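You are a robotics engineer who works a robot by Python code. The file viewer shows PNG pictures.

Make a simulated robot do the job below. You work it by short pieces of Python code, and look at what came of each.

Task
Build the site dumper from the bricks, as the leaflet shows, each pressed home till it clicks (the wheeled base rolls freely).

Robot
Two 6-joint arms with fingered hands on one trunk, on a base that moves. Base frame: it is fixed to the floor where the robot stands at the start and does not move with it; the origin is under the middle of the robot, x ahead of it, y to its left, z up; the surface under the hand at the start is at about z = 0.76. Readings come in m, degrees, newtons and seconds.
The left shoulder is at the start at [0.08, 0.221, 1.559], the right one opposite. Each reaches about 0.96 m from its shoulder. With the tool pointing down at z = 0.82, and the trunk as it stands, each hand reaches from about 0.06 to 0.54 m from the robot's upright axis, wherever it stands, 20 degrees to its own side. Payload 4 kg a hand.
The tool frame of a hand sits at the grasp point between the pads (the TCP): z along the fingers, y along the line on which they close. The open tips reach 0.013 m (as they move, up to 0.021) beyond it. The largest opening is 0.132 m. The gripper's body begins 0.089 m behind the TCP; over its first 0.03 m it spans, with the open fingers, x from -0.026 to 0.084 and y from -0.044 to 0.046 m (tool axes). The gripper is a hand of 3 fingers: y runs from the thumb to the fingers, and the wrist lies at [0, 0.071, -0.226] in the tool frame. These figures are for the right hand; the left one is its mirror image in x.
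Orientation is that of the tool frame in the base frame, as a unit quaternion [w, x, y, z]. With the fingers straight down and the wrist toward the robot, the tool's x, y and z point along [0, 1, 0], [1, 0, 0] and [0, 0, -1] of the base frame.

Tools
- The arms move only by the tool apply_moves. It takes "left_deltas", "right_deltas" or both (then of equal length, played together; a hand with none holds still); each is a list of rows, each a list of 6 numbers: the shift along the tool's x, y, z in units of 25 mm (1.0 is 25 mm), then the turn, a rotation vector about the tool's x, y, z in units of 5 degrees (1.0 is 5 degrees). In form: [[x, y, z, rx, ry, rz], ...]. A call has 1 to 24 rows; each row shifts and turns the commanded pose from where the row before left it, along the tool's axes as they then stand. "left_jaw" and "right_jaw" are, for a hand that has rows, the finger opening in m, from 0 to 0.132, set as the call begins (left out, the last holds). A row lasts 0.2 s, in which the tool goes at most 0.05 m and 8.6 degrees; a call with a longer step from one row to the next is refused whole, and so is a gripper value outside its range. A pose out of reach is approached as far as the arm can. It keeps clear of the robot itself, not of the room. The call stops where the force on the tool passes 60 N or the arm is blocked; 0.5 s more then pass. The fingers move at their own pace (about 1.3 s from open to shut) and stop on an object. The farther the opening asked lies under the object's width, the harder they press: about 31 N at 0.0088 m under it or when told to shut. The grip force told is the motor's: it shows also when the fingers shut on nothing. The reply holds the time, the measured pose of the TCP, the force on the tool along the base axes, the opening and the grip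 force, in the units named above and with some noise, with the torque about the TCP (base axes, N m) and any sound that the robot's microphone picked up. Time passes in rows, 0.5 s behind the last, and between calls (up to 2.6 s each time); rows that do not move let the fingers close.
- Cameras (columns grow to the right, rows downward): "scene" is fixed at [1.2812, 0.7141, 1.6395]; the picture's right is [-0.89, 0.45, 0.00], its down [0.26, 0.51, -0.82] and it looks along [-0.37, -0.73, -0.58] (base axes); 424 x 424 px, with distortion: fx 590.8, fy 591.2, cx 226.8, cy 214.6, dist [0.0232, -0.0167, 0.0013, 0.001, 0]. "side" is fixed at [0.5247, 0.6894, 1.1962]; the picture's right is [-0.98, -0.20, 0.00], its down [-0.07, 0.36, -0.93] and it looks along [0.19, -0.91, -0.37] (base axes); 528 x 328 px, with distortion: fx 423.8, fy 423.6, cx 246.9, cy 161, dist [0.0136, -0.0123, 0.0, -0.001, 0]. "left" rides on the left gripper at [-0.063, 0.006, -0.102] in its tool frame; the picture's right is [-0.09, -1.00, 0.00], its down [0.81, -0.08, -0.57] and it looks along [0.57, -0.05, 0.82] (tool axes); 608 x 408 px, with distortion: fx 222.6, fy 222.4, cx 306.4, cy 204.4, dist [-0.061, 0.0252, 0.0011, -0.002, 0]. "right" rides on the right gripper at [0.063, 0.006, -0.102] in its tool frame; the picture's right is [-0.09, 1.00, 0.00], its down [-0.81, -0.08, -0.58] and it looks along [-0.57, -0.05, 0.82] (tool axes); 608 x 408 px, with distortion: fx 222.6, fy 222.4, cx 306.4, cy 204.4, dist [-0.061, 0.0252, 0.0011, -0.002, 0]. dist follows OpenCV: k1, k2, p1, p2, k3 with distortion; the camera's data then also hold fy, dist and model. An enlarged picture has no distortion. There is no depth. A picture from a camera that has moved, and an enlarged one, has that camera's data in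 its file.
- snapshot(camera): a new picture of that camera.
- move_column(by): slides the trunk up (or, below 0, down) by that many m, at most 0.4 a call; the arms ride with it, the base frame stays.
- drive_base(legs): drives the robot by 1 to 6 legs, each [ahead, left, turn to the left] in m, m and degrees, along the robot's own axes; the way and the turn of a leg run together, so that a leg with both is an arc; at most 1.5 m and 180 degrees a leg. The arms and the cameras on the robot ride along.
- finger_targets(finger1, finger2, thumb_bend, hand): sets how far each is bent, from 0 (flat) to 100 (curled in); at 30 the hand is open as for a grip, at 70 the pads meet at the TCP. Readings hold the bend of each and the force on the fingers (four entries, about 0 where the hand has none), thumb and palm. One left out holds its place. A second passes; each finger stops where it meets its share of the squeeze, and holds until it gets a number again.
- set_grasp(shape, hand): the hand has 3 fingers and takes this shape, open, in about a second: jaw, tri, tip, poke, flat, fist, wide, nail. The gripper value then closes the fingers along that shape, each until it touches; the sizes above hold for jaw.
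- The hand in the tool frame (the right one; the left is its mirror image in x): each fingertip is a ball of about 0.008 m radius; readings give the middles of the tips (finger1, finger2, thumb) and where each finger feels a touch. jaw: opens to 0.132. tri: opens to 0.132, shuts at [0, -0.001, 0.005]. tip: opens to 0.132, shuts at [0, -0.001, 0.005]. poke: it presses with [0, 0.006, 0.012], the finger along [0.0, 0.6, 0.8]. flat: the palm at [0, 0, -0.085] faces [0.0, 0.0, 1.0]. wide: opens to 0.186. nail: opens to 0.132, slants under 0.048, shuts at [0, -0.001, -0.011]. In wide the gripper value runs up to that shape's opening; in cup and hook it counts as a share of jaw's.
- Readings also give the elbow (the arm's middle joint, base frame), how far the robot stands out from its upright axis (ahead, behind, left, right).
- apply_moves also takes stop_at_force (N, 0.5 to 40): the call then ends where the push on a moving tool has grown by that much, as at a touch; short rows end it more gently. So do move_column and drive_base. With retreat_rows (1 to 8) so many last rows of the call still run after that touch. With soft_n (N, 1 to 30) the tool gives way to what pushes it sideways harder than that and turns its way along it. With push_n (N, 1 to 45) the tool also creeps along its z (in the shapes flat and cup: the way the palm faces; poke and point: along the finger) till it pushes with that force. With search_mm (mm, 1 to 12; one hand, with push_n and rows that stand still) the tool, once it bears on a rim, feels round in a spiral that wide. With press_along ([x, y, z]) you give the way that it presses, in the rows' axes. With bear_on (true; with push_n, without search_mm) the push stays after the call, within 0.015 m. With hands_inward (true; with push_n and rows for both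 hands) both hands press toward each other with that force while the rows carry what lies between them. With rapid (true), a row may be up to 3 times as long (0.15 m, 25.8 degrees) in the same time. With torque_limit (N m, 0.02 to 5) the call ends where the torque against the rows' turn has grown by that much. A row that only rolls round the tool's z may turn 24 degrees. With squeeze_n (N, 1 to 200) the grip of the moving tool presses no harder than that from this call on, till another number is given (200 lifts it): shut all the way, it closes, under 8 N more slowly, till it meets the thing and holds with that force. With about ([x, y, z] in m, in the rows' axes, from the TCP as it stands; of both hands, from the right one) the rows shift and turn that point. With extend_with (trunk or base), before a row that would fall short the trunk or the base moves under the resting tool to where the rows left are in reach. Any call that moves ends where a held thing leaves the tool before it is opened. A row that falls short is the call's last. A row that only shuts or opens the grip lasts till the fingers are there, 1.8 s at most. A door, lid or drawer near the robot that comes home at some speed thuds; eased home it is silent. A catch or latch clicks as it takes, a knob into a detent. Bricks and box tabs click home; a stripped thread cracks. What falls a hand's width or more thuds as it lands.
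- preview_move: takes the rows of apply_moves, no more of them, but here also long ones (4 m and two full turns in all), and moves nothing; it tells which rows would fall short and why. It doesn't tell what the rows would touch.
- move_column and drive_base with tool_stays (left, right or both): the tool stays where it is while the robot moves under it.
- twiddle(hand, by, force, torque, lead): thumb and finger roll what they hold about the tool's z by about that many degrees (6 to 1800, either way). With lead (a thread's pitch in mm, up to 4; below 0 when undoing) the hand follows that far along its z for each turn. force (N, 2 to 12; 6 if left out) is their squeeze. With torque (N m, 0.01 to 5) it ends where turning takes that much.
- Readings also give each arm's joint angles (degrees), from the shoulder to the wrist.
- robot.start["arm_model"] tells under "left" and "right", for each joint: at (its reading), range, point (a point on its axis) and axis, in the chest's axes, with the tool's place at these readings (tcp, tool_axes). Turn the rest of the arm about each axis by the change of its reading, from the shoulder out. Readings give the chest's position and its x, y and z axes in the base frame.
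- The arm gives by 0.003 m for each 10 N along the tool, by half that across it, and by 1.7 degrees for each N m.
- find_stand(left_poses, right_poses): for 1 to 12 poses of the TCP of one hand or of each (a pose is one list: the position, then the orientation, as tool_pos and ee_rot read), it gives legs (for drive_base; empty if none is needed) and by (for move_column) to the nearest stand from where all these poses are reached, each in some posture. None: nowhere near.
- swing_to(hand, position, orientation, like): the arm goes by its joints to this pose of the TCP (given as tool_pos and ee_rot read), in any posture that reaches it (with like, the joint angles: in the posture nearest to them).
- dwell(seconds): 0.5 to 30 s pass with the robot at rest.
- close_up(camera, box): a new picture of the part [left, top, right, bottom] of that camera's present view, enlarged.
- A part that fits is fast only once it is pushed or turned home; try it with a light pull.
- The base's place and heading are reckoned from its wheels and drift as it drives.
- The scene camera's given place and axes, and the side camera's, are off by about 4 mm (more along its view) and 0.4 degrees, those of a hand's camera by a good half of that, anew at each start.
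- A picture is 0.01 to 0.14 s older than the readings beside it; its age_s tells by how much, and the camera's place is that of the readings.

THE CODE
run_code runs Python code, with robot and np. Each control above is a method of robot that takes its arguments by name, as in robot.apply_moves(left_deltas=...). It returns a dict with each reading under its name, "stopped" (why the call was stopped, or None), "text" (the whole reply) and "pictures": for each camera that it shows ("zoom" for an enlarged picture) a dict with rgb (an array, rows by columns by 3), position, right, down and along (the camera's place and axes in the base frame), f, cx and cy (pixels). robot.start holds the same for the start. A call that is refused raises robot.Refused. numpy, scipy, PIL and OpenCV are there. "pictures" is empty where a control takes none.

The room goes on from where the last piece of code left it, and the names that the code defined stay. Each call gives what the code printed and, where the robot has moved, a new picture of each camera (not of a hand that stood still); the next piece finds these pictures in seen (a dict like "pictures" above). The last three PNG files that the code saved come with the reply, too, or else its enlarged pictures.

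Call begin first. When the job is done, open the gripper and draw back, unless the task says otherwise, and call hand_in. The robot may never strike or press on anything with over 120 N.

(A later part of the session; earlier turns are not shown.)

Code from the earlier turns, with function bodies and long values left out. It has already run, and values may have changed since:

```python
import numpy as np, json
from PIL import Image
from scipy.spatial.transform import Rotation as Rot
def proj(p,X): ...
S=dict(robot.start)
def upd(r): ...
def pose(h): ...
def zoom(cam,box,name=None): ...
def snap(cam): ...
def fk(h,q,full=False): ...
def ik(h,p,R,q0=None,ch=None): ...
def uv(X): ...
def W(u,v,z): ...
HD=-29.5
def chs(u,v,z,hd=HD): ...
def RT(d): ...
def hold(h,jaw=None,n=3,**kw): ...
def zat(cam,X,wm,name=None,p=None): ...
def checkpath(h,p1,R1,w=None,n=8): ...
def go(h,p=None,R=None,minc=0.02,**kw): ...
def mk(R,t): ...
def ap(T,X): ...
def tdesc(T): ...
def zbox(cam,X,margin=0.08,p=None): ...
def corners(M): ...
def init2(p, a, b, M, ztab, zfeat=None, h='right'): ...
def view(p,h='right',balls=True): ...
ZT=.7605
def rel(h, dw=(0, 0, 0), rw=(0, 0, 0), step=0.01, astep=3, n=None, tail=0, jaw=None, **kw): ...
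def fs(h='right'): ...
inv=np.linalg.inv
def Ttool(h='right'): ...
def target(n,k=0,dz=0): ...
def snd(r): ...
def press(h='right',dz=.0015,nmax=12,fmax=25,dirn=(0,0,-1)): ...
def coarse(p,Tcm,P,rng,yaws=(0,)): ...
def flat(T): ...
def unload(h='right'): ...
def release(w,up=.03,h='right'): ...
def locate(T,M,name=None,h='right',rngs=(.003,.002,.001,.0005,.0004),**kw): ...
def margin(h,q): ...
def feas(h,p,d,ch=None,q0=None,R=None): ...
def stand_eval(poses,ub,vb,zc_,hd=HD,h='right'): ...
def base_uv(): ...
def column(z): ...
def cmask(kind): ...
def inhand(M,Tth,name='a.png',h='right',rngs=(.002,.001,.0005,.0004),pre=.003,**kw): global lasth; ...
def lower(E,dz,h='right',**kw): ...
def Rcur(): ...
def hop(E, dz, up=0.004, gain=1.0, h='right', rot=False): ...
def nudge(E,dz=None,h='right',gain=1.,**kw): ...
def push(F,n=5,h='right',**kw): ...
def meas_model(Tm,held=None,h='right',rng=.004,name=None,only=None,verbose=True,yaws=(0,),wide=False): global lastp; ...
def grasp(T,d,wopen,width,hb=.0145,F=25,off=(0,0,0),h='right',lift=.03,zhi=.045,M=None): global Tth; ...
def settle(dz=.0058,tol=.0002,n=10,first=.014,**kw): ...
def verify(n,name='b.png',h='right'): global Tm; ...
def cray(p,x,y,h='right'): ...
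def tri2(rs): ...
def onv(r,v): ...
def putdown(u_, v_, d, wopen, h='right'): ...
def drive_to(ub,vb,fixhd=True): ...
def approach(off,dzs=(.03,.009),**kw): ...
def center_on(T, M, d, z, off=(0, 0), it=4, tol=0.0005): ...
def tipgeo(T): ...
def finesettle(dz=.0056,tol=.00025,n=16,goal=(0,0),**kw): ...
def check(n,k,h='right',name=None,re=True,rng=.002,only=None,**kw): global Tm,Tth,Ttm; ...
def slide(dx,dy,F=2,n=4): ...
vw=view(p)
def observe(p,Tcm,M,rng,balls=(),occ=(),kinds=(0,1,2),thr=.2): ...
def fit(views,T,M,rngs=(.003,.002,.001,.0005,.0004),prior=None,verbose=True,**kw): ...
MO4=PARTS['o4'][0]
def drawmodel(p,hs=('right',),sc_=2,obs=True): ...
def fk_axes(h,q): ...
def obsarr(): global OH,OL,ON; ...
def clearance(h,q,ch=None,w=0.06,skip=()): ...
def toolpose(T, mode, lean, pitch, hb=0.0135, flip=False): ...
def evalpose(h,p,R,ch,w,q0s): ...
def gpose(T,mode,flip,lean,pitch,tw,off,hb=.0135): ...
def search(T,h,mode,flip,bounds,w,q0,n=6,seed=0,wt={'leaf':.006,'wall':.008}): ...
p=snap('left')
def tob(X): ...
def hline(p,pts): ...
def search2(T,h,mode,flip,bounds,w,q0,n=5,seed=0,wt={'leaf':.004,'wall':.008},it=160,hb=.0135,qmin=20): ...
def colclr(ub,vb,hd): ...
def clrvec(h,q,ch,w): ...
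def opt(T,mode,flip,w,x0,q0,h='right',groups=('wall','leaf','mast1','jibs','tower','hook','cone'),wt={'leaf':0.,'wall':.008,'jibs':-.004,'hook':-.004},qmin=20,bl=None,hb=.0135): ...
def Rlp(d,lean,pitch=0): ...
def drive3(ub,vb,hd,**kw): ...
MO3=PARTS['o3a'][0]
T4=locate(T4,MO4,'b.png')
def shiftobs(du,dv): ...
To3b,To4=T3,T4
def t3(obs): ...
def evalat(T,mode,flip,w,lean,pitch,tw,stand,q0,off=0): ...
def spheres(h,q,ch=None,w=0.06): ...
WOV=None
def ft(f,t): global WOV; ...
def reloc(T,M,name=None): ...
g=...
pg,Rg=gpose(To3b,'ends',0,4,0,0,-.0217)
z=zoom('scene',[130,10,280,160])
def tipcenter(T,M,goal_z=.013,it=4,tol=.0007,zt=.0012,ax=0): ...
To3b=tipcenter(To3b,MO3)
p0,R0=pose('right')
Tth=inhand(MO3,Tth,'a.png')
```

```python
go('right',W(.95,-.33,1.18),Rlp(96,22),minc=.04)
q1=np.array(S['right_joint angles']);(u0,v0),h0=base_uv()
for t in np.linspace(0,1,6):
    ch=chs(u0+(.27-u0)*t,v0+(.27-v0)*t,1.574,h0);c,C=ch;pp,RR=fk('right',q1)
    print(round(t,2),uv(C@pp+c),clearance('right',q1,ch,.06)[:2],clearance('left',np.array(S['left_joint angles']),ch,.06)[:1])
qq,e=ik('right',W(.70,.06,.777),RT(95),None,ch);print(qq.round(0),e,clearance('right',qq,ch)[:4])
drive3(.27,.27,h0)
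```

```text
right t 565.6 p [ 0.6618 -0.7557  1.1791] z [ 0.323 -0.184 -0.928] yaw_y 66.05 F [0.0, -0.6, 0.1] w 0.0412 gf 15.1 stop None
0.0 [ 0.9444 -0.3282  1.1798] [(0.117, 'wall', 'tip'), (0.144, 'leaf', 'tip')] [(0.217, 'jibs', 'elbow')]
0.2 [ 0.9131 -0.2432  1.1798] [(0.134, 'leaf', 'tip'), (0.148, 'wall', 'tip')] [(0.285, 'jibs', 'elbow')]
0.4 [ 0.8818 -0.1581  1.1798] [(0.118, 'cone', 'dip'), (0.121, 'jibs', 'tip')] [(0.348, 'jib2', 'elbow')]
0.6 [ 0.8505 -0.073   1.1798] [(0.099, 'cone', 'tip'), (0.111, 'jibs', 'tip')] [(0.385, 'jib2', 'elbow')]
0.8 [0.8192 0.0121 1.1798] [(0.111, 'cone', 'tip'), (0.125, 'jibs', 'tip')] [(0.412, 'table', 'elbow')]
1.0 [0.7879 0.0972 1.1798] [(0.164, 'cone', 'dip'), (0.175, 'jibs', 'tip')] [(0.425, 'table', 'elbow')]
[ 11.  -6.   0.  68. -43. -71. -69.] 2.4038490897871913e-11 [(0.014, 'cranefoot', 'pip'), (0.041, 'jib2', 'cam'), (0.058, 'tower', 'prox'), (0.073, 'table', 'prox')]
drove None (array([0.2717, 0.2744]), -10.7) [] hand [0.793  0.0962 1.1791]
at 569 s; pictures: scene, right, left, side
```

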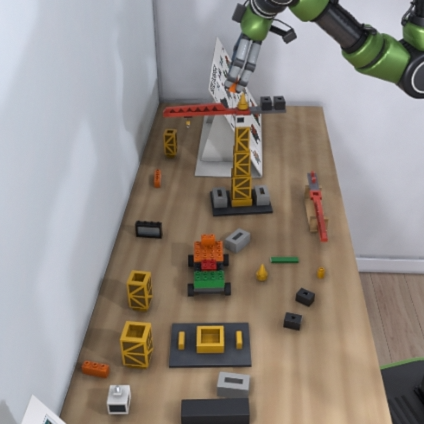

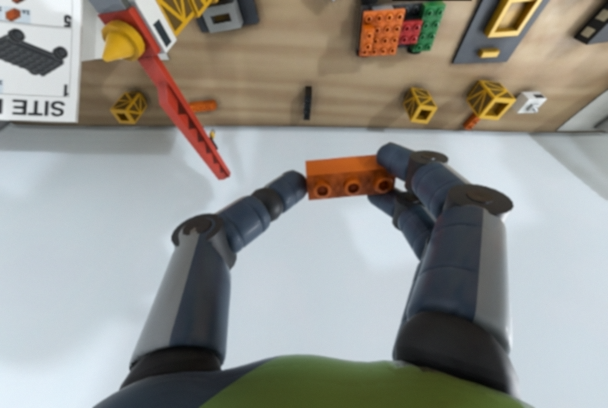

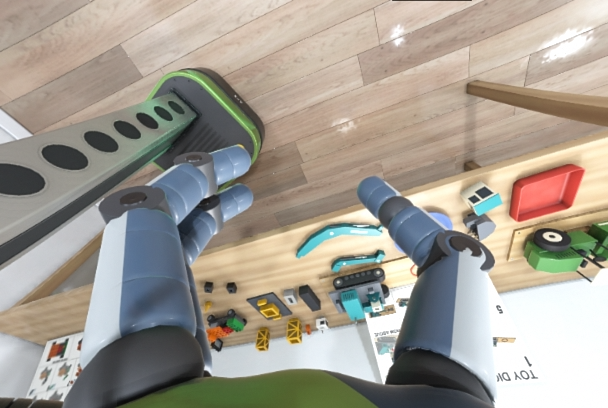

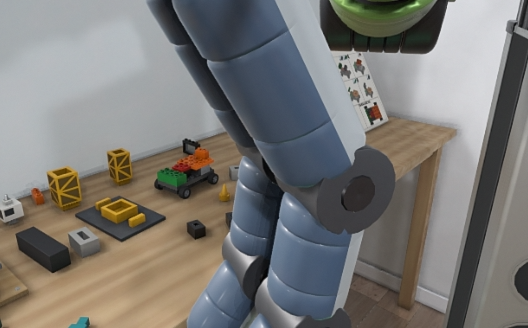

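```python
go('right',W(.74,.13,1.05),Rlp(95,10),minc=.04)
go('right',W(.695,.09,.87),RT(95),minc=.03);hold('right',None,1)
pA=snap('right');Image.fromarray(pA['rgb']).resize((1216,816),Image.LANCZOS).save('c.png')
Tth=inhand(MO3,Tth,None)
for u_,v_ in((.69,.06),(.69,.11),(.667,.187),(.79,.13),(.68,0.003)): print((u_,v_),(proj(pA,W(u_,v_,ZT))[0]*2).round(0))
```

```text
right t 570.6 p [ 0.7079 -0.2488  1.0507] z [ 0.151 -0.086 -0.985] yaw_y 65.34 F [-0.6, -0.5, -0.1] w 0.0412 gf 14.9 stop None
right t 572.6 p [ 0.6497 -0.2643  0.8675] z [ 0.002  0.002 -1.   ] yaw_y 65.18 F [0.9, 0.6, 0.2] w 0.0408 gf 14.3 stop None
 fit: edges [128] studs [3] inl 0.97 grow -0.09
in hand mm [ 0.29 25.93 16.29] z axis [ 0.012  0.026 -1.   ] x axis [-0.002  1.     0.026]
(0.69, 0.06) [549. 254.]
(0.69, 0.11) [657. 252.]
(0.667, 0.187) [834. 200.]
(0.79, 0.13) [683. 424.]
(0.68, 0.003) [421. 234.]
at 573 s; pictures: scene, right, side, c.png
```

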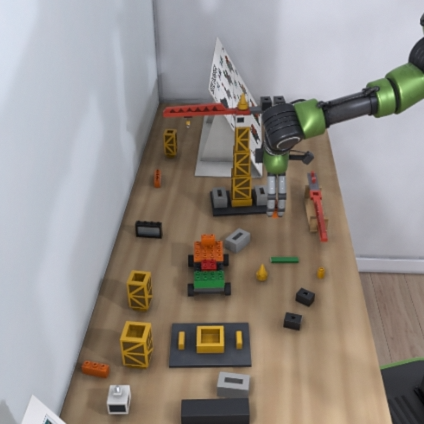

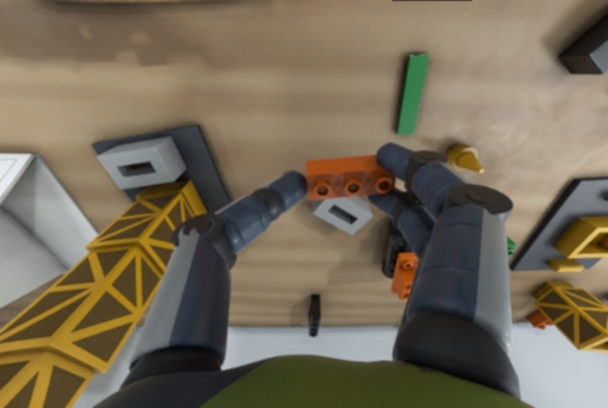

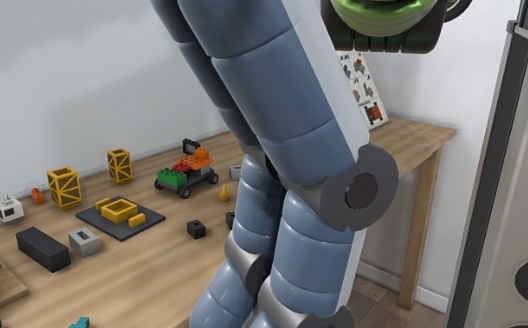

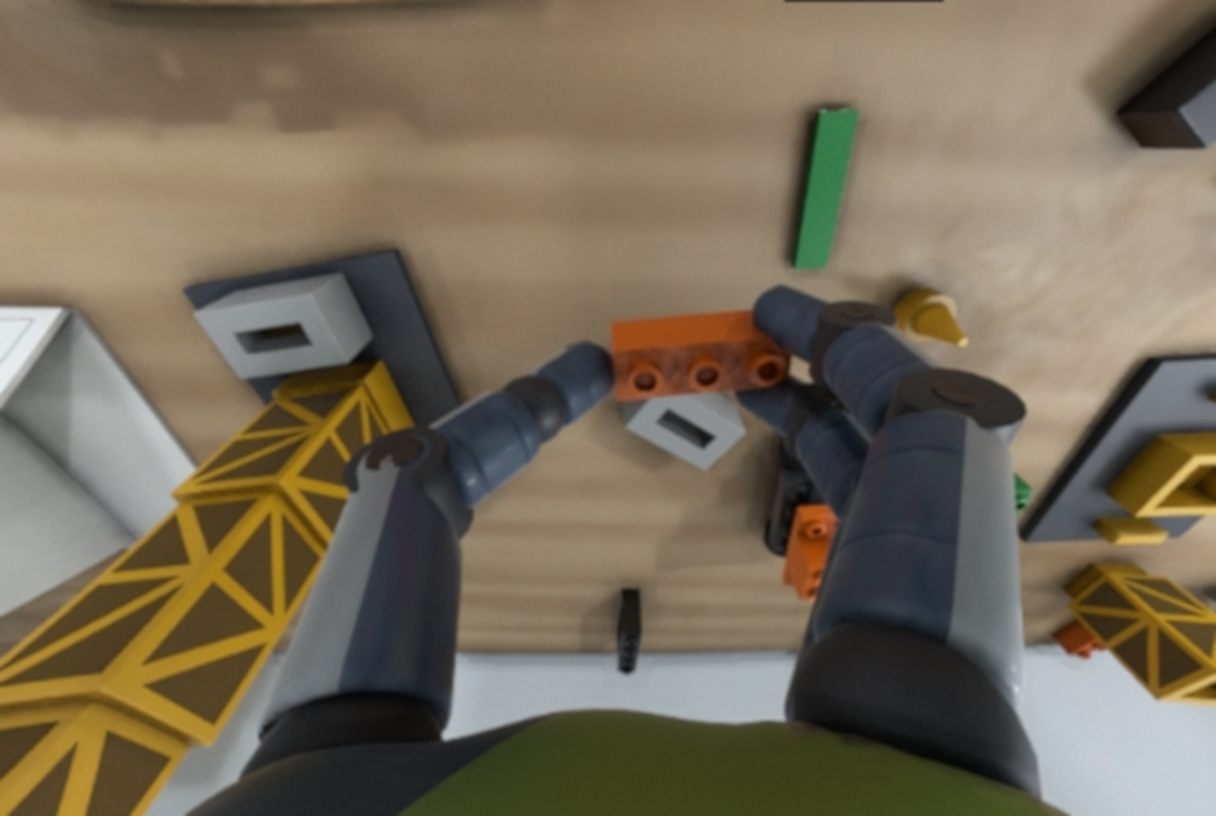

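```python
def setdown(u_,v_,d,h='right',minc=.01):
    Tw=mk(RT(d),[0,0,0])@Tth;yaw=np.arctan2(Tw[1,0],Tw[0,0]);Tw=mk(Rot.from_euler('z',yaw).as_matrix(),W(u_,v_,ZT+.012))
    Tt=Tw@inv(Tth);go(h,Tt[:3,3]+[0,0,.02],Tt[:3,:3],step=.015,minc=minc);go(h,Tt[:3,3],Tt[:3,:3],step=.008,minc=minc)
    r=rel(h,[0,0,-.018],step=.002,stop_at_force=2,tail=1);T=Ttool(h)@Tth;print('set down',tdesc(T));fs();return T
To3b=setdown(.70,.097,95)
def ft3(f1,f2,t):
    global WOV
    r=upd(robot.finger_targets(finger1=f1,finger2=f2,thumb_bend=t,hand='right'));tp=np.array(S['right_fingertips'])
    WOV=(2*(tp[:2,1].max()-.008),2*(-tp[2,1]-.008))
    print('bend',S['right_bend'],'tips',(tp*1e3).round(1).tolist(),'ff',S['right_finger forces'],'F',S['right_contact_force'],snd(r));return r
ft3(43,47,71)
Tth=inhand(MO3,Tth,'a.png');tipgeo(Tth)
```

```text
right t 574.4 p [ 0.643  -0.2831  0.8086] z [ 0.     0.031 -1.   ] yaw_y 65.5 F [0.6, -0.3, -0.6] w 0.0407 gf 14.5 stop None
right t 575.5 p [ 0.649  -0.2853  0.7883] z [-0.     0.027 -1.   ] yaw_y 65.75 F [-0.3, -0.3, -0.3] w 0.0407 gf 14.6 stop None
STOPPED stopped in row 10 (right hand): the force on the tool changed by as much as was asked; the commanded pose now lies on the row's line, as far along as the tool got
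set down (array([0.7018, 0.0962, 0.7611]), np.float64(95.04), array([-0.003, -0.001,  1.   ]))
  F [0.8, -0.3, 1.8] M [0.04, 0.0, 0.0] w 0.0404 gf 14.7 ff [14.5, 14.7, 0.0, 0.0, 0.7, 0.1] tips [[0.0124, 0.0478, 0.0048], [-0.0123, 0.0451, 0.0064], [0.0005, -0.0059, 0.003]] uv [0.7046 0.07   0.7766]
bend [40.0, 47.0, 70.0] tips [[12.1, 58.3, 5.3], [-12.3, 45.1, 6.4], [0.2, -7.9, 3.7]] ff [0.1, 0.1, 0.0, 0.1, 0.0, 0.0] F [0.1, -0.9, -0.8] []
 fit: edges [29] studs [1] inl 0.97 grow -0.00
in hand mm [ 0.12 27.77 15.54] z axis [-0.003 -0.042 -0.999] x axis [-0.001  0.999 -0.042]
 tips in part frame [[30.9, 12.1, 8.9], [17.7, -12.4, 8.4], [-35.1, 0.1, 13.3]]
at 579 s; pictures: scene, right, side, a.png
```

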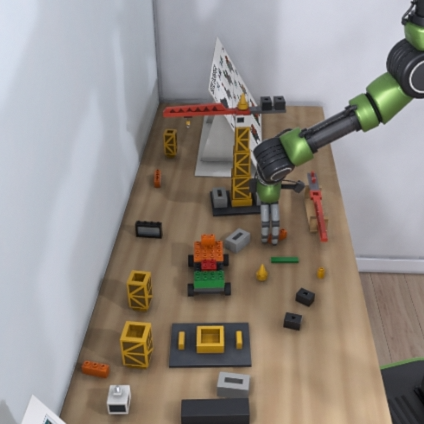

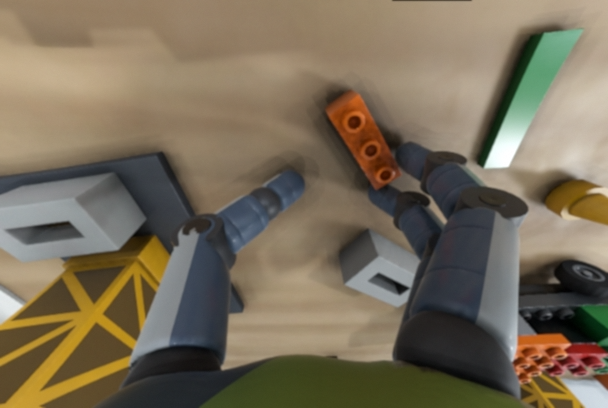

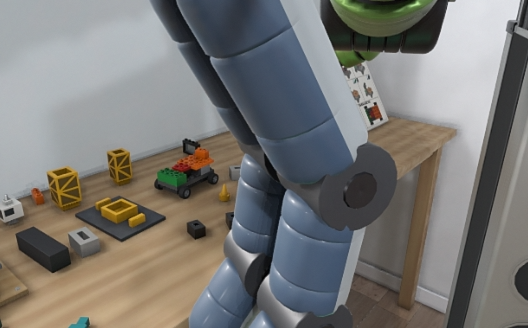

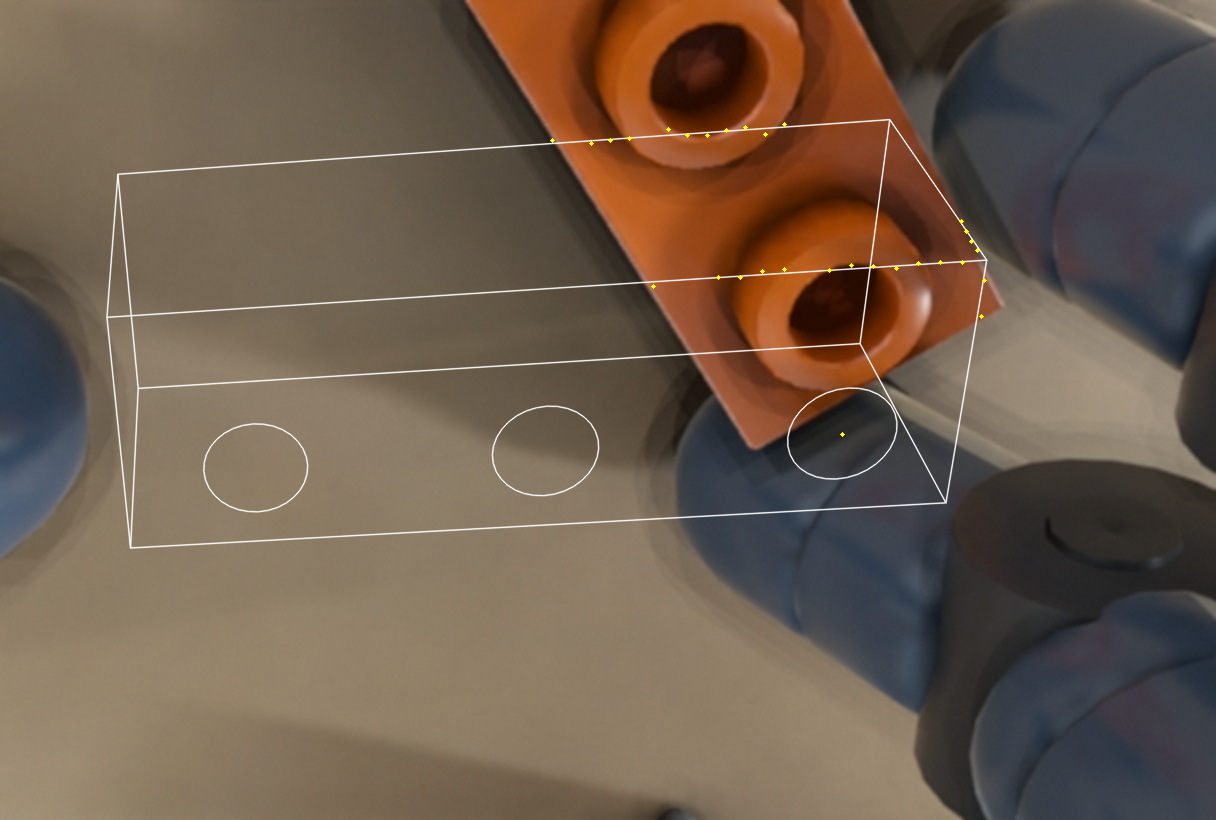

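```python
rel('right',W(.003,.002,.002),n=1);rel('right',[0,0,.05],step=.01)
WOV=None
go('right',W(.70,.12,.87),RT(95),jaw=.11,minc=.015);hold('right',None,2)
zA=zat('right',W(.68,.13,.77),.22,'a.png');print(zA['rgb'].shape)
```

```text
right t 582.6 p [ 0.6698 -0.2409  0.8686] z [-0.005 -0.003 -1.   ] yaw_y 65.63 F [0.5, -0.6, -0.3] w 0.1098 gf 0.0 stop None
(410, 608, 3)
at 583 s; pictures: scene, right, side, a.png
```

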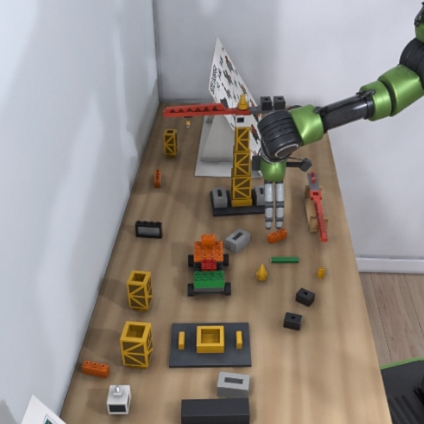

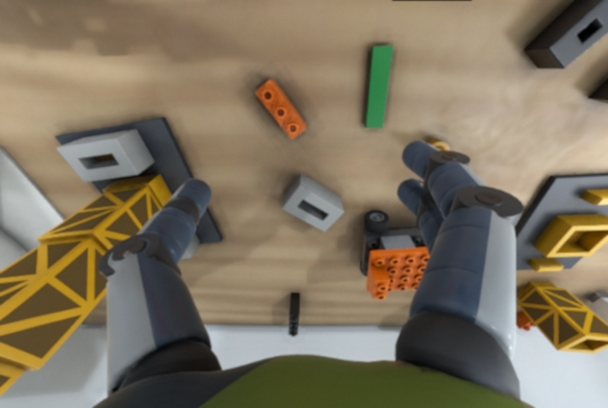

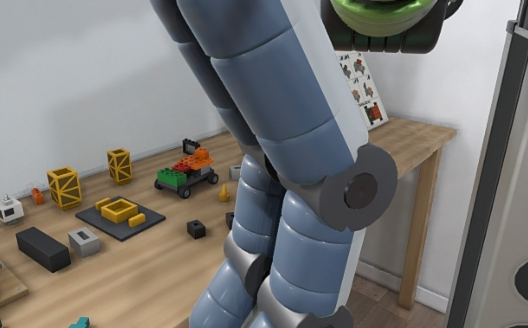

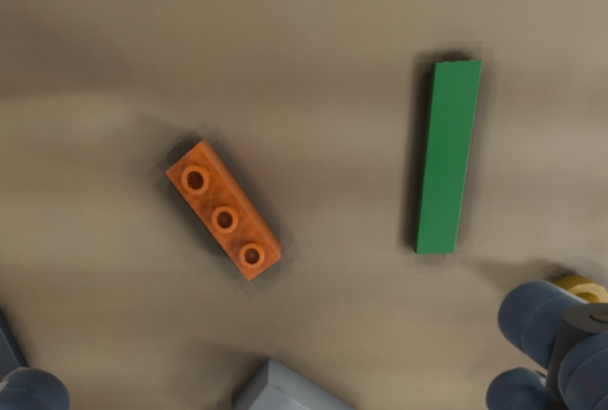

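```python
To3b=locate(init2(zA,(195,179),(252,256),MO3,ZT),MO3,None)
zt=zat('right',W(.667,.18,.765),.1,'a.png')
WOV=(.131,.032)
for stand in((.465,-.17,1.574,20),(.475,-.19,1.574,20)):
    print(stand,colclr(stand[0],stand[1],HD+stand[3]))
    for lean,pitch,tw in((0,0,0),(0,-2,0),(2,-2,0),(0,-2,4)):
        evalat(To4,'ends',0,.124,lean,pitch,tw,stand,[0,28,0,25,-36,-60,-60],off=-.025)
WOV=None
go('right',W(.74,.13,1.05),Rlp(95,10),minc=.03,jaw=.06)
go('right',W(.775,.10,1.17),Rlp(96,22),minc=.04)
print(S['right_joint angles'])
```

```text
fit: edges [175] studs [3] inl 0.98 grow -0.02
located [0.6806 0.1037 0.7605] 35.64 [-0.001  0.002  1.   ]
(0.465, -0.17, 1.574, 20) (np.float64(0.06220281813998524), np.float64(0.1166318546402701), np.float64(0.14365744717768458))
ends 0.124 0 0 0 e 0.0073 [-11, 32, 0, 12, -38, -68, -42] [(0.016, 'jibs', 'wrist'), (0.016, 'wall', 'wrist'), (0.029, 'hook', 'wrist'), (0.036, 'leaf', 'cam'), (0.039, 'mast1', 'pip')]
ends 0.124 0 -2 0 e 0.0041 [-10, 32, 0, 12, -37, -67, -43] [(0.013, 'wall', 'wrist'), (0.021, 'jibs', 'wrist'), (0.035, 'hook', 'wrist'), (0.037, 'leaf', 'cam'), (0.038, 'mast1', 'pip')]
ends 0.124 2 -2 0 e 0.0011 [-11, 32, 0, 12, -38, -67, -41] [(0.018, 'wall', 'wrist'), (0.02, 'jibs', 'wrist'), (0.03, 'hook', 'wrist'), (0.034, 'leaf', 'cam'), (0.039, 'mast1', 'pip')]
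ends 0.124 0 -2 4 e 0.0020 [-11, 32, 0, 12, -39, -65, -45] [(0.016, 'wall', 'wrist'), (0.021, 'jibs', 'wrist'), (0.033, 'hook', 'wrist'), (0.038, 'leaf', 'cam'), (0.04, 'mast1', 'pip')]
(0.475, -0.19, 1.574, 20) (np.float64(0.052202818139985285), np.float64(0.0944178007912953), np.float64(0.12365744717768468))
ends 0.124 0 0 0 e 0.0084 [-14, 33, 0, 12, -37, -69, -41] [(0.016, 'wall', 'wrist'), (0.017, 'jibs', 'wrist'), (0.03, 'hook', 'wrist'), (0.036, 'leaf', 'cam'), (0.038, 'mast1', 'pip')]
ends 0.124 0 -2 0 e 0.0050 [-13, 33, 0, 12, -36, -68, -42] [(0.013, 'wall', 'wrist'), (0.022, 'jibs', 'wrist'), (0.035, 'hook', 'wrist'), (0.037, 'leaf', 'cam'), (0.038, 'mast1', 'pip')]
ends 0.124 2 -2 0 e 0.0021 [-14, 32, 0, 12, -37, -68, -39] [(0.018, 'wall', 'wrist'), (0.02, 'jibs', 'wrist'), (0.03, 'hook', 'wrist'), (0.034, 'leaf', 'cam'), (0.039, 'mast1', 'pip')]
ends 0.124 0 -2 4 e 0.0029 [-14, 32, 0, 12, -38, -67, -44] [(0.016, 'wall', 'wrist'), (0.022, 'jibs', 'wrist'), (0.033, 'hook', 'wrist'), (0.038, 'leaf', 'cam'), (0.04, 'mast1', 'pip')]
right t 585.1 p [ 0.7082 -0.2499  1.0497] z [ 0.152 -0.08  -0.985] yaw_y 65.51 F [0.3, 0.6, 0.2] w 0.0597 gf 0.1 stop None
right t 586.7 p [ 0.7233 -0.2947  1.1709] z [ 0.321 -0.192 -0.927] yaw_y 65.61 F [0.0, -0.8, 0.4] w 0.0597 gf 0.1 stop None
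[1.6, -8.4, 0.0, 136.1, -49.0, -107.7, -94.8]
at 587 s; pictures: scene, right, side, a.png
```

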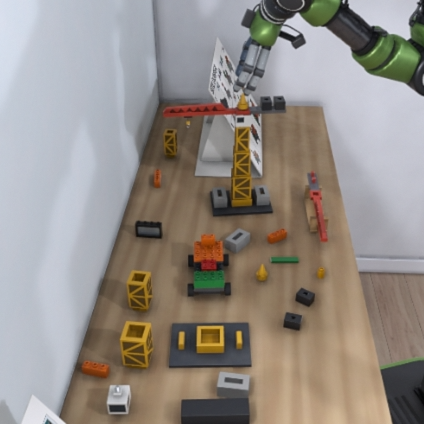

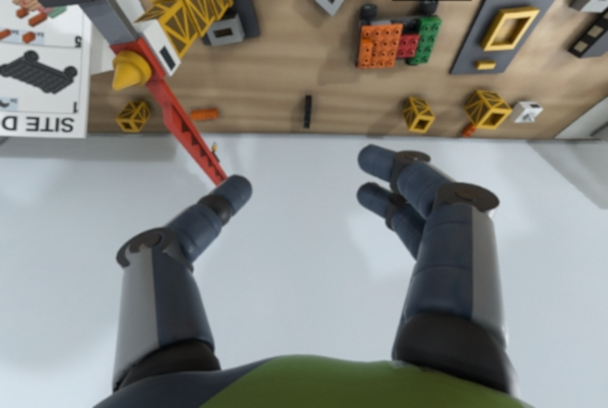

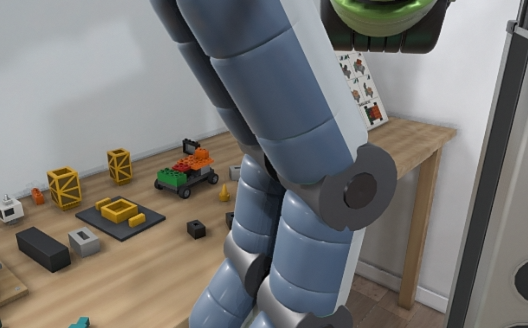

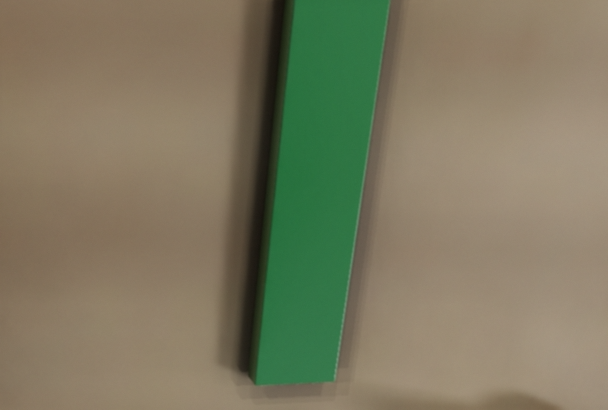

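```python
WOV=(.131,.032)
for stand in((.47,-.15,1.56,21),(.47,-.12,1.565,21),(.475,-.17,1.555,21),(.47,-.15,1.545,19)):
    print(stand,np.round(colclr(stand[0],stand[1],HD+stand[3]),3))
    for lean,pitch,tw in((2,-2,0),(1,-3,5)):
        evalat(To4,'ends',0,.124,lean,pitch,tw,stand,[0,28,0,25,-36,-60,-60],off=-.025)
WOV=None
q1=np.array(S['right_joint angles']);(u0,v0),h0=base_uv()
for t in np.linspace(0,1,6):
    ch=chs(u0+(.43-u0)*t,v0+(-.15-v0)*t,1.574,h0);c,C=ch;pp,RR=fk('right',q1)
    print(round(t,2),uv(C@pp+c),clearance('right',q1,ch,.06)[:2],clearance('left',np.array(S['left_joint angles']),ch,.06)[:1])
```

```text
(0.47, -0.15, 1.56, 21) [0.055 0.132 0.162]
ends 0.124 2 -2 0 e 0.0000 [-8, 19, 0, 40, -36, -77, -51] [(0.018, 'jibs', 'wrist'), (0.019, 'wall', 'wrist'), (0.021, 'leaf', 'fore'), (0.03, 'hook', 'wrist'), (0.04, 'mast1', 'pip')]
ends 0.124 1 -3 5 e 0.0000 [-8, 17, 0, 42, -37, -75, -57] [(0.017, 'leaf', 'fore'), (0.02, 'wall', 'box'), (0.022, 'jibs', 'wrist'), (0.032, 'hook', 'wrist'), (0.04, 'mast1', 'pip')]
(0.47, -0.12, 1.565, 21) [0.055 0.16  0.192]
ends 0.124 2 -2 0 e 0.0000 [-4, 16, 0, 42, -38, -75, -54] [(0.018, 'jibs', 'wrist'), (0.02, 'wall', 'wrist'), (0.021, 'leaf', 'fore'), (0.031, 'hook', 'wrist'), (0.04, 'mast1', 'pip')]
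ends 0.124 1 -3 5 e 0.0000 [-4, 15, 0, 44, -38, -73, -59] [(0.017, 'leaf', 'fore'), (0.02, 'wall', 'box'), (0.022, 'jibs', 'wrist'), (0.033, 'hook', 'wrist'), (0.04, 'mast1', 'pip')]
(0.475, -0.17, 1.555, 21) [0.05  0.112 0.142]
ends 0.124 2 -2 0 e 0.0000 [-11, 19, 0, 40, -35, -79, -50] [(0.018, 'jibs', 'wrist'), (0.019, 'leaf', 'fore'), (0.019, 'wall', 'wrist'), (0.03, 'hook', 'wrist'), (0.04, 'mast1', 'pip')]
ends 0.124 1 -3 5 e 0.0000 [-10, 18, 0, 42, -36, -77, -55] [(0.015, 'leaf', 'fore'), (0.02, 'wall', 'box'), (0.022, 'jibs', 'wrist'), (0.032, 'hook', 'wrist'), (0.04, 'mast1', 'pip')]
(0.47, -0.15, 1.545, 19) [0.059 0.135 0.166]
ends 0.124 2 -2 0 e 0.0000 [-10, 18, 0, 44, -36, -80, -53] [(0.012, 'leaf', 'fore'), (0.018, 'jibs', 'wrist'), (0.02, 'wall', 'wrist'), (0.031, 'hook', 'wrist'), (0.04, 'mast1', 'pip')]
ends 0.124 1 -3 5 e 0.0000 [-10, 17, 0, 46, -36, -78, -59] [(0.009, 'leaf', 'fore'), (0.02, 'wall', 'box'), (0.022, 'jibs', 'wrist'), (0.033, 'hook', 'wrist'), (0.04, 'mast1', 'pip')]
0.0 [0.7705 0.1016 1.1725] [(0.138, 'cone', 'tip'), (0.153, 'jibs', 'tip')] [(0.423, 'table', 'elbow')]
0.2 [0.8021 0.0168 1.1725] [(0.091, 'cone', 'tip'), (0.113, 'jibs', 'tip')] [(0.411, 'table', 'elbow')]
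0.4 [ 0.8338 -0.0679  1.1725] [(0.085, 'cone', 'tip'), (0.104, 'jibs', 'tip')] [(0.385, 'jib2', 'elbow')]
0.6 [ 0.8654 -0.1527  1.1725] [(0.104, 'cone', 'dip'), (0.115, 'jibs', 'tip')] [(0.347, 'jib2', 'elbow')]
0.8 [ 0.897  -0.2375  1.1725] [(0.125, 'leaf', 'tip'), (0.162, 'cone', 'dip')] [(0.285, 'jibs', 'elbow')]
1.0 [ 0.9287 -0.3223  1.1725] [(0.131, 'wall', 'tip'), (0.132, 'leaf', 'tip')] [(0.216, 'jibs', 'elbow')]
at 587 s; pictures: none, as the robot has not moved
```

```python
drive3(.40,-.15,HD+21)
go('right',W(.90,-.25,1.13),Rlp(96,14),minc=.04)
drive3(.465,-.15,base_uv()[1])
go('right',W(.97,-.22,1.10),Rlp(96,10),minc=.035)
ft(31,62)
p=zbox('right',ap(To4,corners(MO4)),.6);vw=view(p);Tc=coarse(p,vw[1]@To4,MO4['studs'],.007);T4=locate(inv(vw[1])@Tc,MO4,'a.png',rngs=(.002,.001,.0005))
print('shift',uv(T4[:3,3])-uv(To4[:3,3]),S['chest position'],S['right_joint angles'])
```

```text
turned None
drove None (array([ 0.3998, -0.1606]), -9.2) [] hand [ 0.9089 -0.3183  1.1712]
Traceback (most recent call last):
  File "code115", line 2, in <module>
    go('right',W(.90,-.25,1.13),Rlp(96,14),minc=.04)
    ~~^^^^^^^^^^^^^^^^^^^^^^^^^^^^^^^^^^^^^^^^^^^^^^
  File "code16", line 38, in go
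    if worst[0]<minc or e>2e-3: raise RuntimeError(f'path refused by my check {worst} {e:.4f} {q.round(0)}')
                                ^^^^^^^^^^^^^^^^^^^^^^^^^^^^^^^^^^^^^^^^^^^^^^^^^^^^^^^^^^^^^^^^^^^^^^^^^^^^
RuntimeError: path refused by my check (0.082, 'leaf', 'tip') 0.0070 [  -8.   -4.    0.  126.  -49. -115.  -88.]
at 590 s; pictures: scene, right, left, side
```

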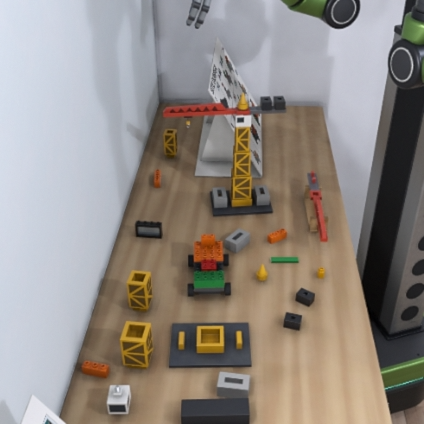

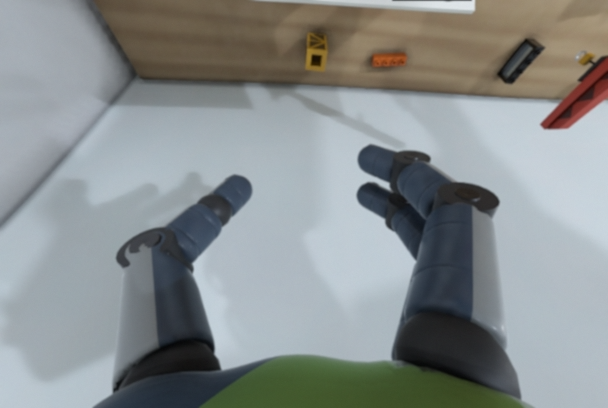

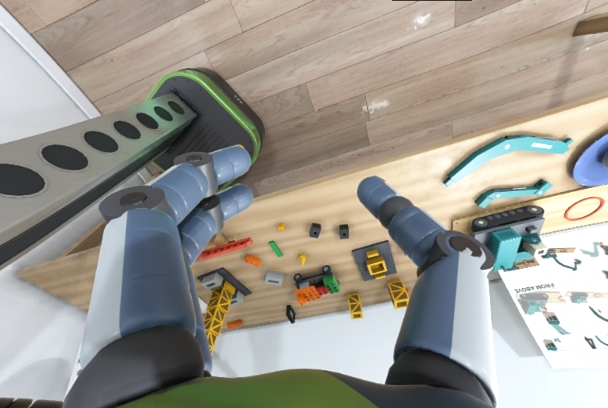

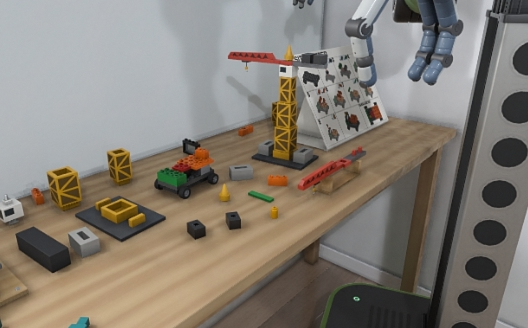

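```python
drive3(.465,-.15,base_uv()[1])
for P,Rr in((W(.985,-.24,1.08),Rlp(98,16)),(W(.99,-.21,.98),Rlp(98,8))):
    print(checkpath('right',P,Rr))
go('right',W(.985,-.24,1.08),Rlp(98,16),minc=.035)
go('right',W(.995,-.215,.98),Rlp(98,7),minc=.03)
ft(31,62)
p=zbox('right',ap(To4,corners(MO4)),.6);vw=view(p);Tc=coarse(p,vw[1]@To4,MO4['studs'],.007);T4=locate(inv(vw[1])@Tc,MO4,'a.png',rngs=(.002,.001,.0005))
print('shift',uv(T4[:3,3])-uv(To4[:3,3]),S['chest position'],S['right_joint angles'])
```

```text
drove None (array([ 0.4697, -0.152 ]), -9.4) [] hand [ 0.9741 -0.311   1.1726]
((0.077, 'wall', 'tip'), 1.2097755338566867e-11, array([  -7.4878,   -4.8752,    0.    ,  116.9747,  -47.2108, -107.598 ,  -81.3153]))
((0.04, 'leaf', 'cam'), 1.4050937654855742e-08, array([  -9.0199,    0.0443,    0.    ,   96.1835,  -41.6994, -102.9707,  -73.1159]))
right t 593.7 p [ 0.7412 -0.6914  1.0802] z [ 0.237 -0.141 -0.961] yaw_y 68.33 F [0.9, -0.1, 0.0] w 0.0597 gf 0.0 stop None
right t 595.1 p [ 0.7604 -0.6789  0.9794] z [ 0.111 -0.06  -0.992] yaw_y 68.34 F [-0.7, 0.3, 0.0] w 0.0597 gf 0.1 stop None
bend [39.0, 39.0, 62.0] tips [[11.7, 58.8, 5.6], [-11.6, 58.0, 6.2], [-0.7, -22.1, 4.1]] ff [0.0, 0.0, 0.1, 0.0, 0.0, 0.0] []
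 fit: edges [246] studs [4] inl 0.97 grow -0.00
located [ 1.0083 -0.1539  0.7602] 95.54 [-0.004  0.003  1.   ]
shift [0.0028 0.0037 0.0005] [0.3365, -0.3607, 1.575] [-8.0, 0.0, 0.0, 96.6, -41.6, -103.0, -74.5]
at 597 s; pictures: scene, right, left, side, a.png
```

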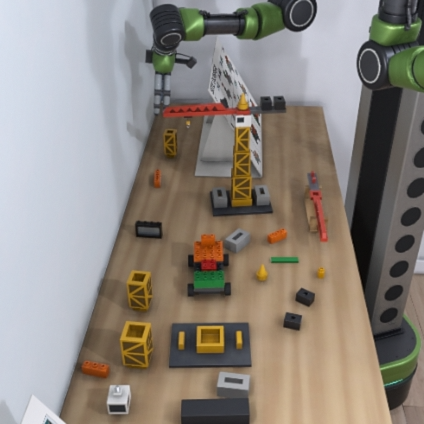

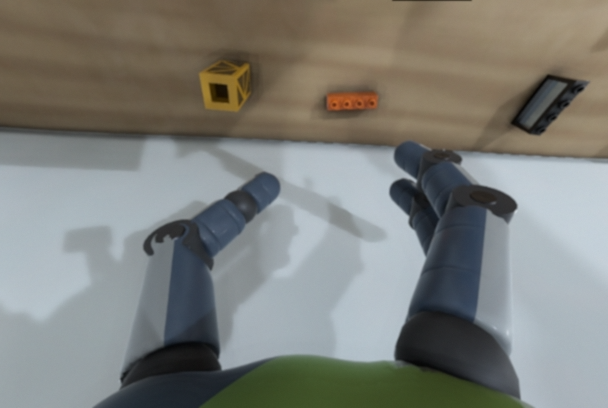

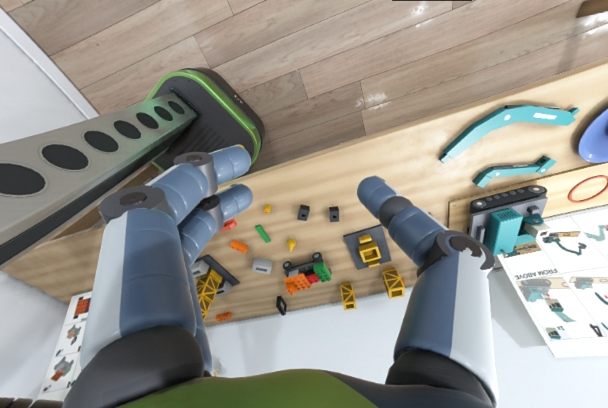

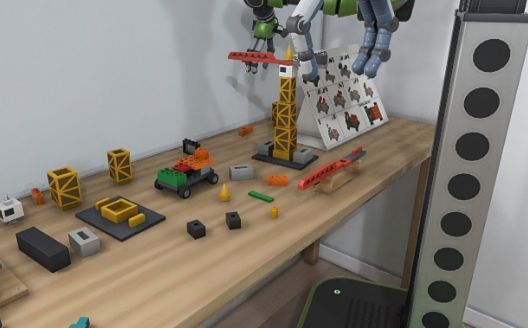

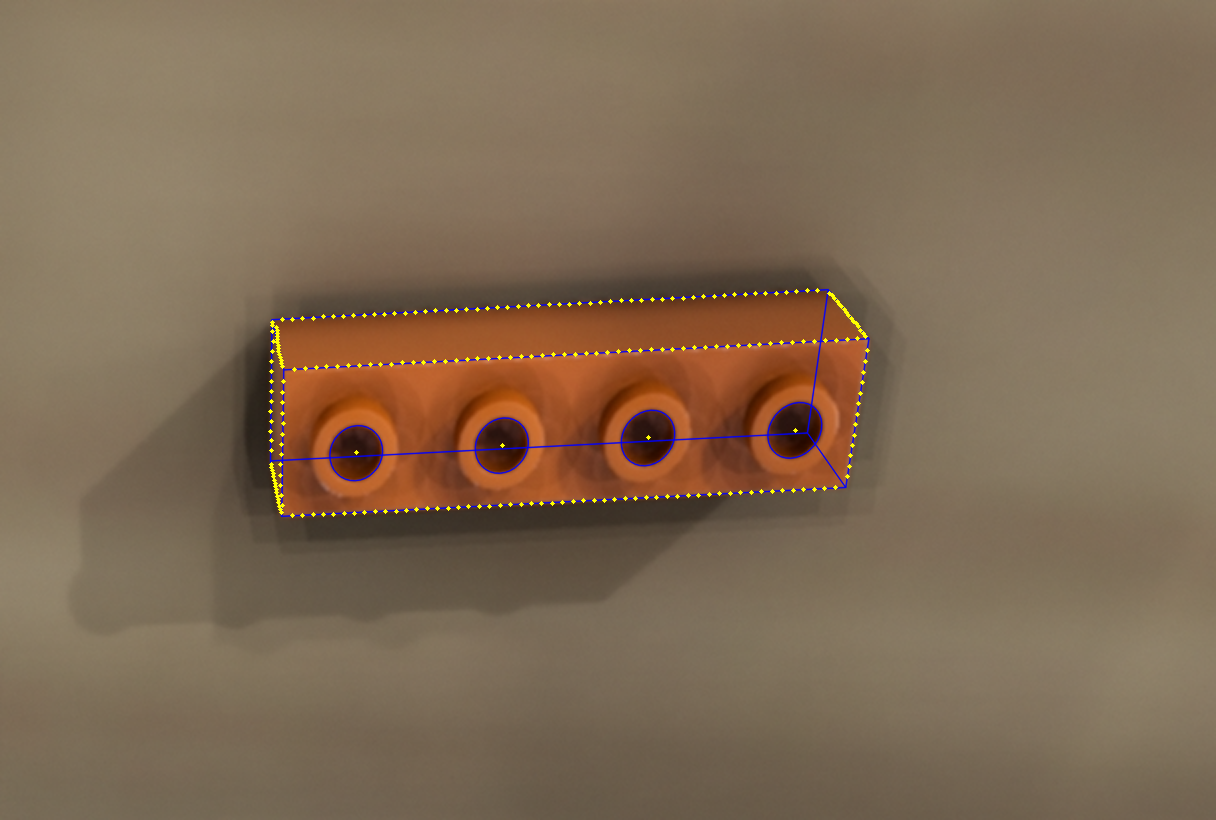

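```python
d=uv(T4[:3,3])-uv(To4[:3,3]);shiftobs(d[0],d[1]);To4=T4
ft(31,62);column(1.564)
pg,Rg=gpose(To4,'ends',0,1.5,-2,0,-.025);g=uv(pg);print('goal',g)
qq,e=ik('right',pg,Rg);print(qq.round(0),e,clearance('right',qq)[:5])
go('right',W(g[0],g[1]-.02,.89),Rg,minc=.02,step=.015)
go('right',W(g[0],g[1]-.012,.825),Rg,minc=.018,step=.01,stop_at_force=3);hold('right',None,2)
To4=reloc(To4,MO4,None)
print(clearance('right',np.array(S['right_joint angles']))[:5],S['right_joint angles'],S['chest position'])
z=zoom('scene',[130,10,280,160]);Image.fromarray(z['rgb']).resize((848,848),Image.LANCZOS).save('b.png')
z=zoom('side',[190,0,350,100],'a.png')
```

```text
bend [32.0, 32.0, 62.0] tips [[12.2, 71.3, 6.5], [-11.9, 71.2, 5.5], [-0.7, -22.1, 4.1]] ff [0.0, 0.0, 0.1, 0.0, 0.0, 0.0] []
column None 1.5658
goal [ 1.0106 -0.179   0.7785]
[ -9.  22.   0.  33. -36. -75. -50.] 3.471615677085509e-11 [(0.017, 'wall', 'wrist'), (0.018, 'jibs', 'wrist'), (0.029, 'leaf', 'fore'), (0.032, 'hook', 'wrist'), (0.041, 'mast1', 'pip')]
right t 600.5 p [ 0.7802 -0.6704  0.8907] z [ 0.035  0.019 -0.999] yaw_y 65.9 F [-0.4, -0.8, -0.3] w 0.0804 gf 0.0 stop None
right t 603.7 p [ 0.7853 -0.6615  0.8256] z [ 0.043  0.019 -0.999] yaw_y 66.02 F [0.0, -0.6, -0.6] w 0.0804 gf 0.1 stop None
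 fit: edges [217] studs [4] inl 0.97 grow -0.03
located [ 1.0101 -0.1552  0.7609] 95.51 [-0.003  0.003  1.   ]
[(0.024, 'jibs', 'wrist'), (0.024, 'wall', 'wrist'), (0.034, 'mast1', 'pip'), (0.036, 'leaf', 'fore'), (0.041, 'hook', 'wrist')] [-7.7, 12.2, 0.0, 57.7, -35.3, -85.9, -59.0] [0.3369, -0.3617, 1.5658]
at 604 s; pictures: scene, right, left, side, b.png, a.png
```

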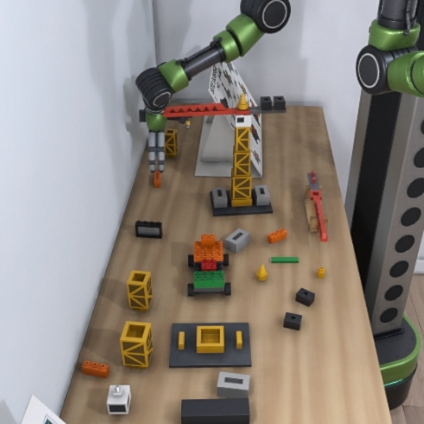

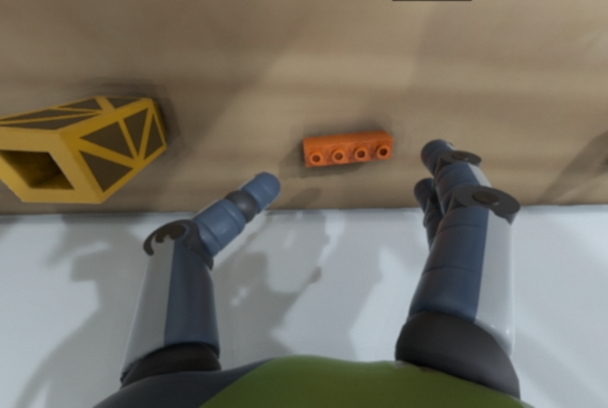

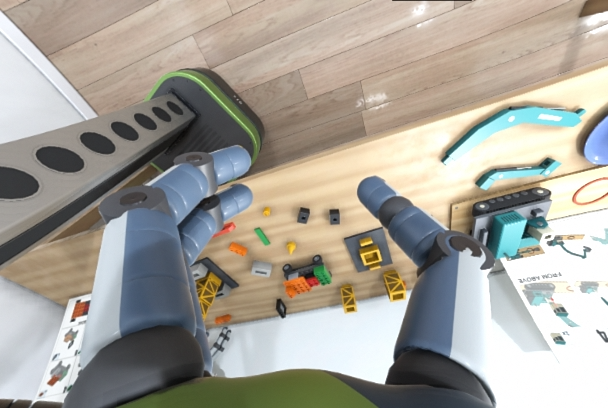

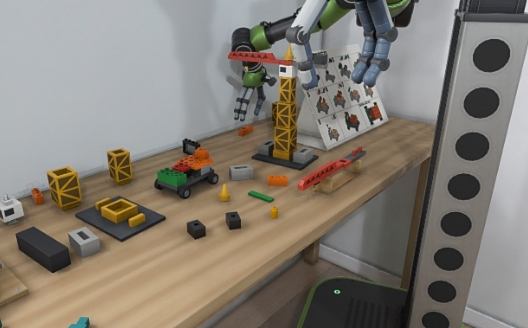

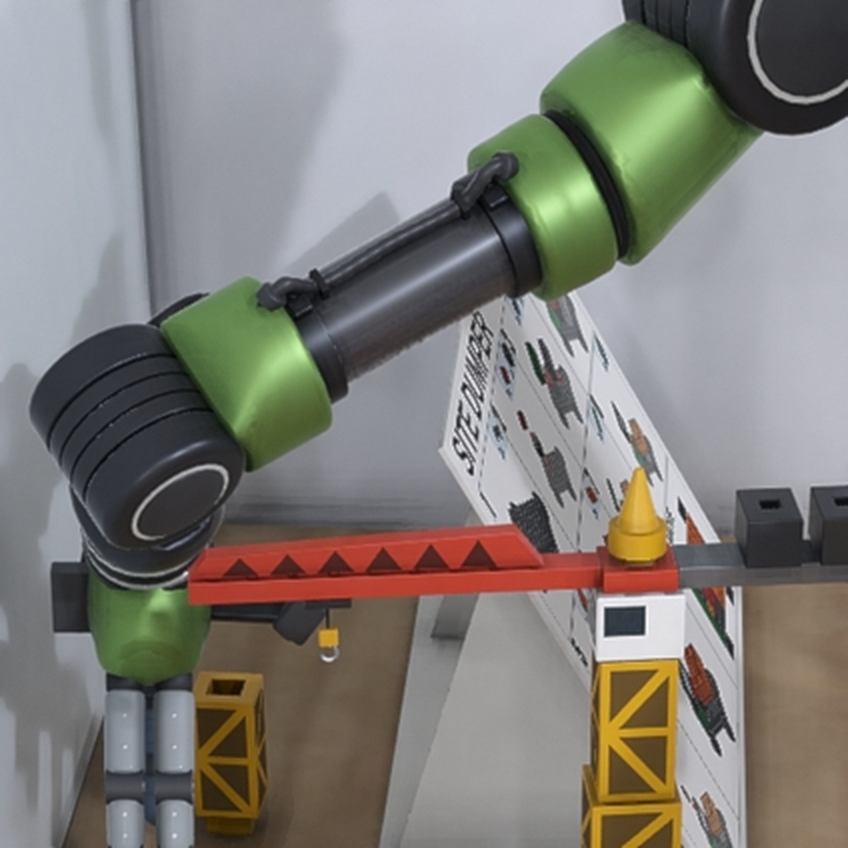

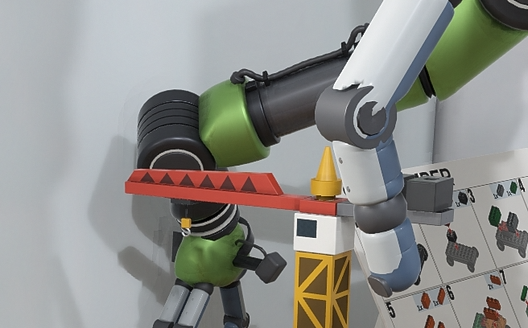

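```python
pg,Rg=gpose(To4,'ends',0,1.5,-2,0,-.026);g=uv(pg)
go('right',pg+[0,0,.024],Rg,minc=.014,step=.006,stop_at_force=2.5)
go('right',pg+[0,0,.001],Rg,minc=.014,step=.005,stop_at_force=2.5);hold('right',None,2)
def tipcenter(T,M,goal_z=.013,it=5,tol=.0008,zt=.0013,ax=0,gain=.55):
    for i in range(it):
        T=locate(T,M,None,rngs=(.002,.001,.0005),verbose=False)
        tp=np.array(S['right_fingertips']);tp[:,0]=[.012,-.012,0];tp[:,2]=[.0055,.0055,.0035]
        t=ap(inv(T)@Ttool(),tp);c=(t[:2].mean(0)+t[2])/2;e=np.array([0,0,goal_z])-c
        print('  tips',(t*1e3).round(1).tolist(),'err',(e*1e3).round(1))
        if (abs(e[1-ax])<tol and abs(e[ax])<.002 and abs(e[2])<zt) or i==it-1: break
        r=rel('right',T[:3,:3]@e*gain,n=1,tail=3)
    return T
To4=tipcenter(To4,MO4)
print(clearance('right',np.array(S['right_joint angles']))[:5],S['right_joint angles'],S['chest position'],S['right_mean force'])
z=zoom('scene',[130,40,280,190]);Image.fromarray(z['rgb']).resize((848,848),Image.LANCZOS).save('b.png')
```

```text
right t 605.6 p [ 0.7926 -0.6591  0.8028] z [ 0.039  0.018 -0.999] yaw_y 66.01 F [0.3, -0.3, -0.7] w 0.0804 gf 0.1 stop None
right t 607.2 p [ 0.7927 -0.6568  0.7778] z [ 0.039  0.018 -0.999] yaw_y 66.01 F [0.2, 0.4, 0.4] w 0.0804 gf 0.0 stop None
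located [ 1.0091 -0.1546  0.7599] 95.42 [-0.003  0.002  1.   ]
  tips [[44.4, 11.1, 14.3], [45.5, -12.9, 15.0], [-49.2, -1.1, 13.5]] err [ 2.1  1.  -1.1]
located [ 1.0101 -0.1542  0.7588] 95.46 [-0.003  0.003  1.   ]
  tips [[47.3, 13.8, 14.9], [48.5, -10.2, 15.5], [-46.3, 1.6, 14.1]] err [-0.8 -1.7 -1.7]
located [ 1.0092 -0.1548  0.7608] 95.55 [-0.003  0.002  1.   ]
  tips [[46.0, 9.1, 12.5], [47.1, -14.9, 13.1], [-47.6, -2.9, 11.7]] err [0.6 2.9 0.8]
located [ 1.0087 -0.1545  0.7589] 95.48 [-0.003  0.002  1.   ]
  tips [[46.5, 12.9, 14.7], [47.6, -11.0, 15.3], [-47.1, 0.8, 13.9]] err [ 0.1 -0.9 -1.5]
located [ 1.0094 -0.1553  0.76  ] 95.49 [-0.004  0.002  1.   ]
  tips [[47.8, 13.2, 11.9], [48.9, -10.8, 12.5], [-45.8, 1.1, 11.1]] err [-1.3 -1.2  1.3]
[(0.018, 'jibs', 'wrist'), (0.018, 'wall', 'wrist'), (0.028, 'leaf', 'fore'), (0.031, 'hook', 'wrist'), (0.041, 'mast1', 'pip')] [-8.8, 21.4, 0.0, 34.2, -36.4, -75.1, -49.8] [0.3374, -0.3605, 1.5656] [-0.1, 0.39, 0.17]
at 611 s; pictures: scene, right, side, b.png
```

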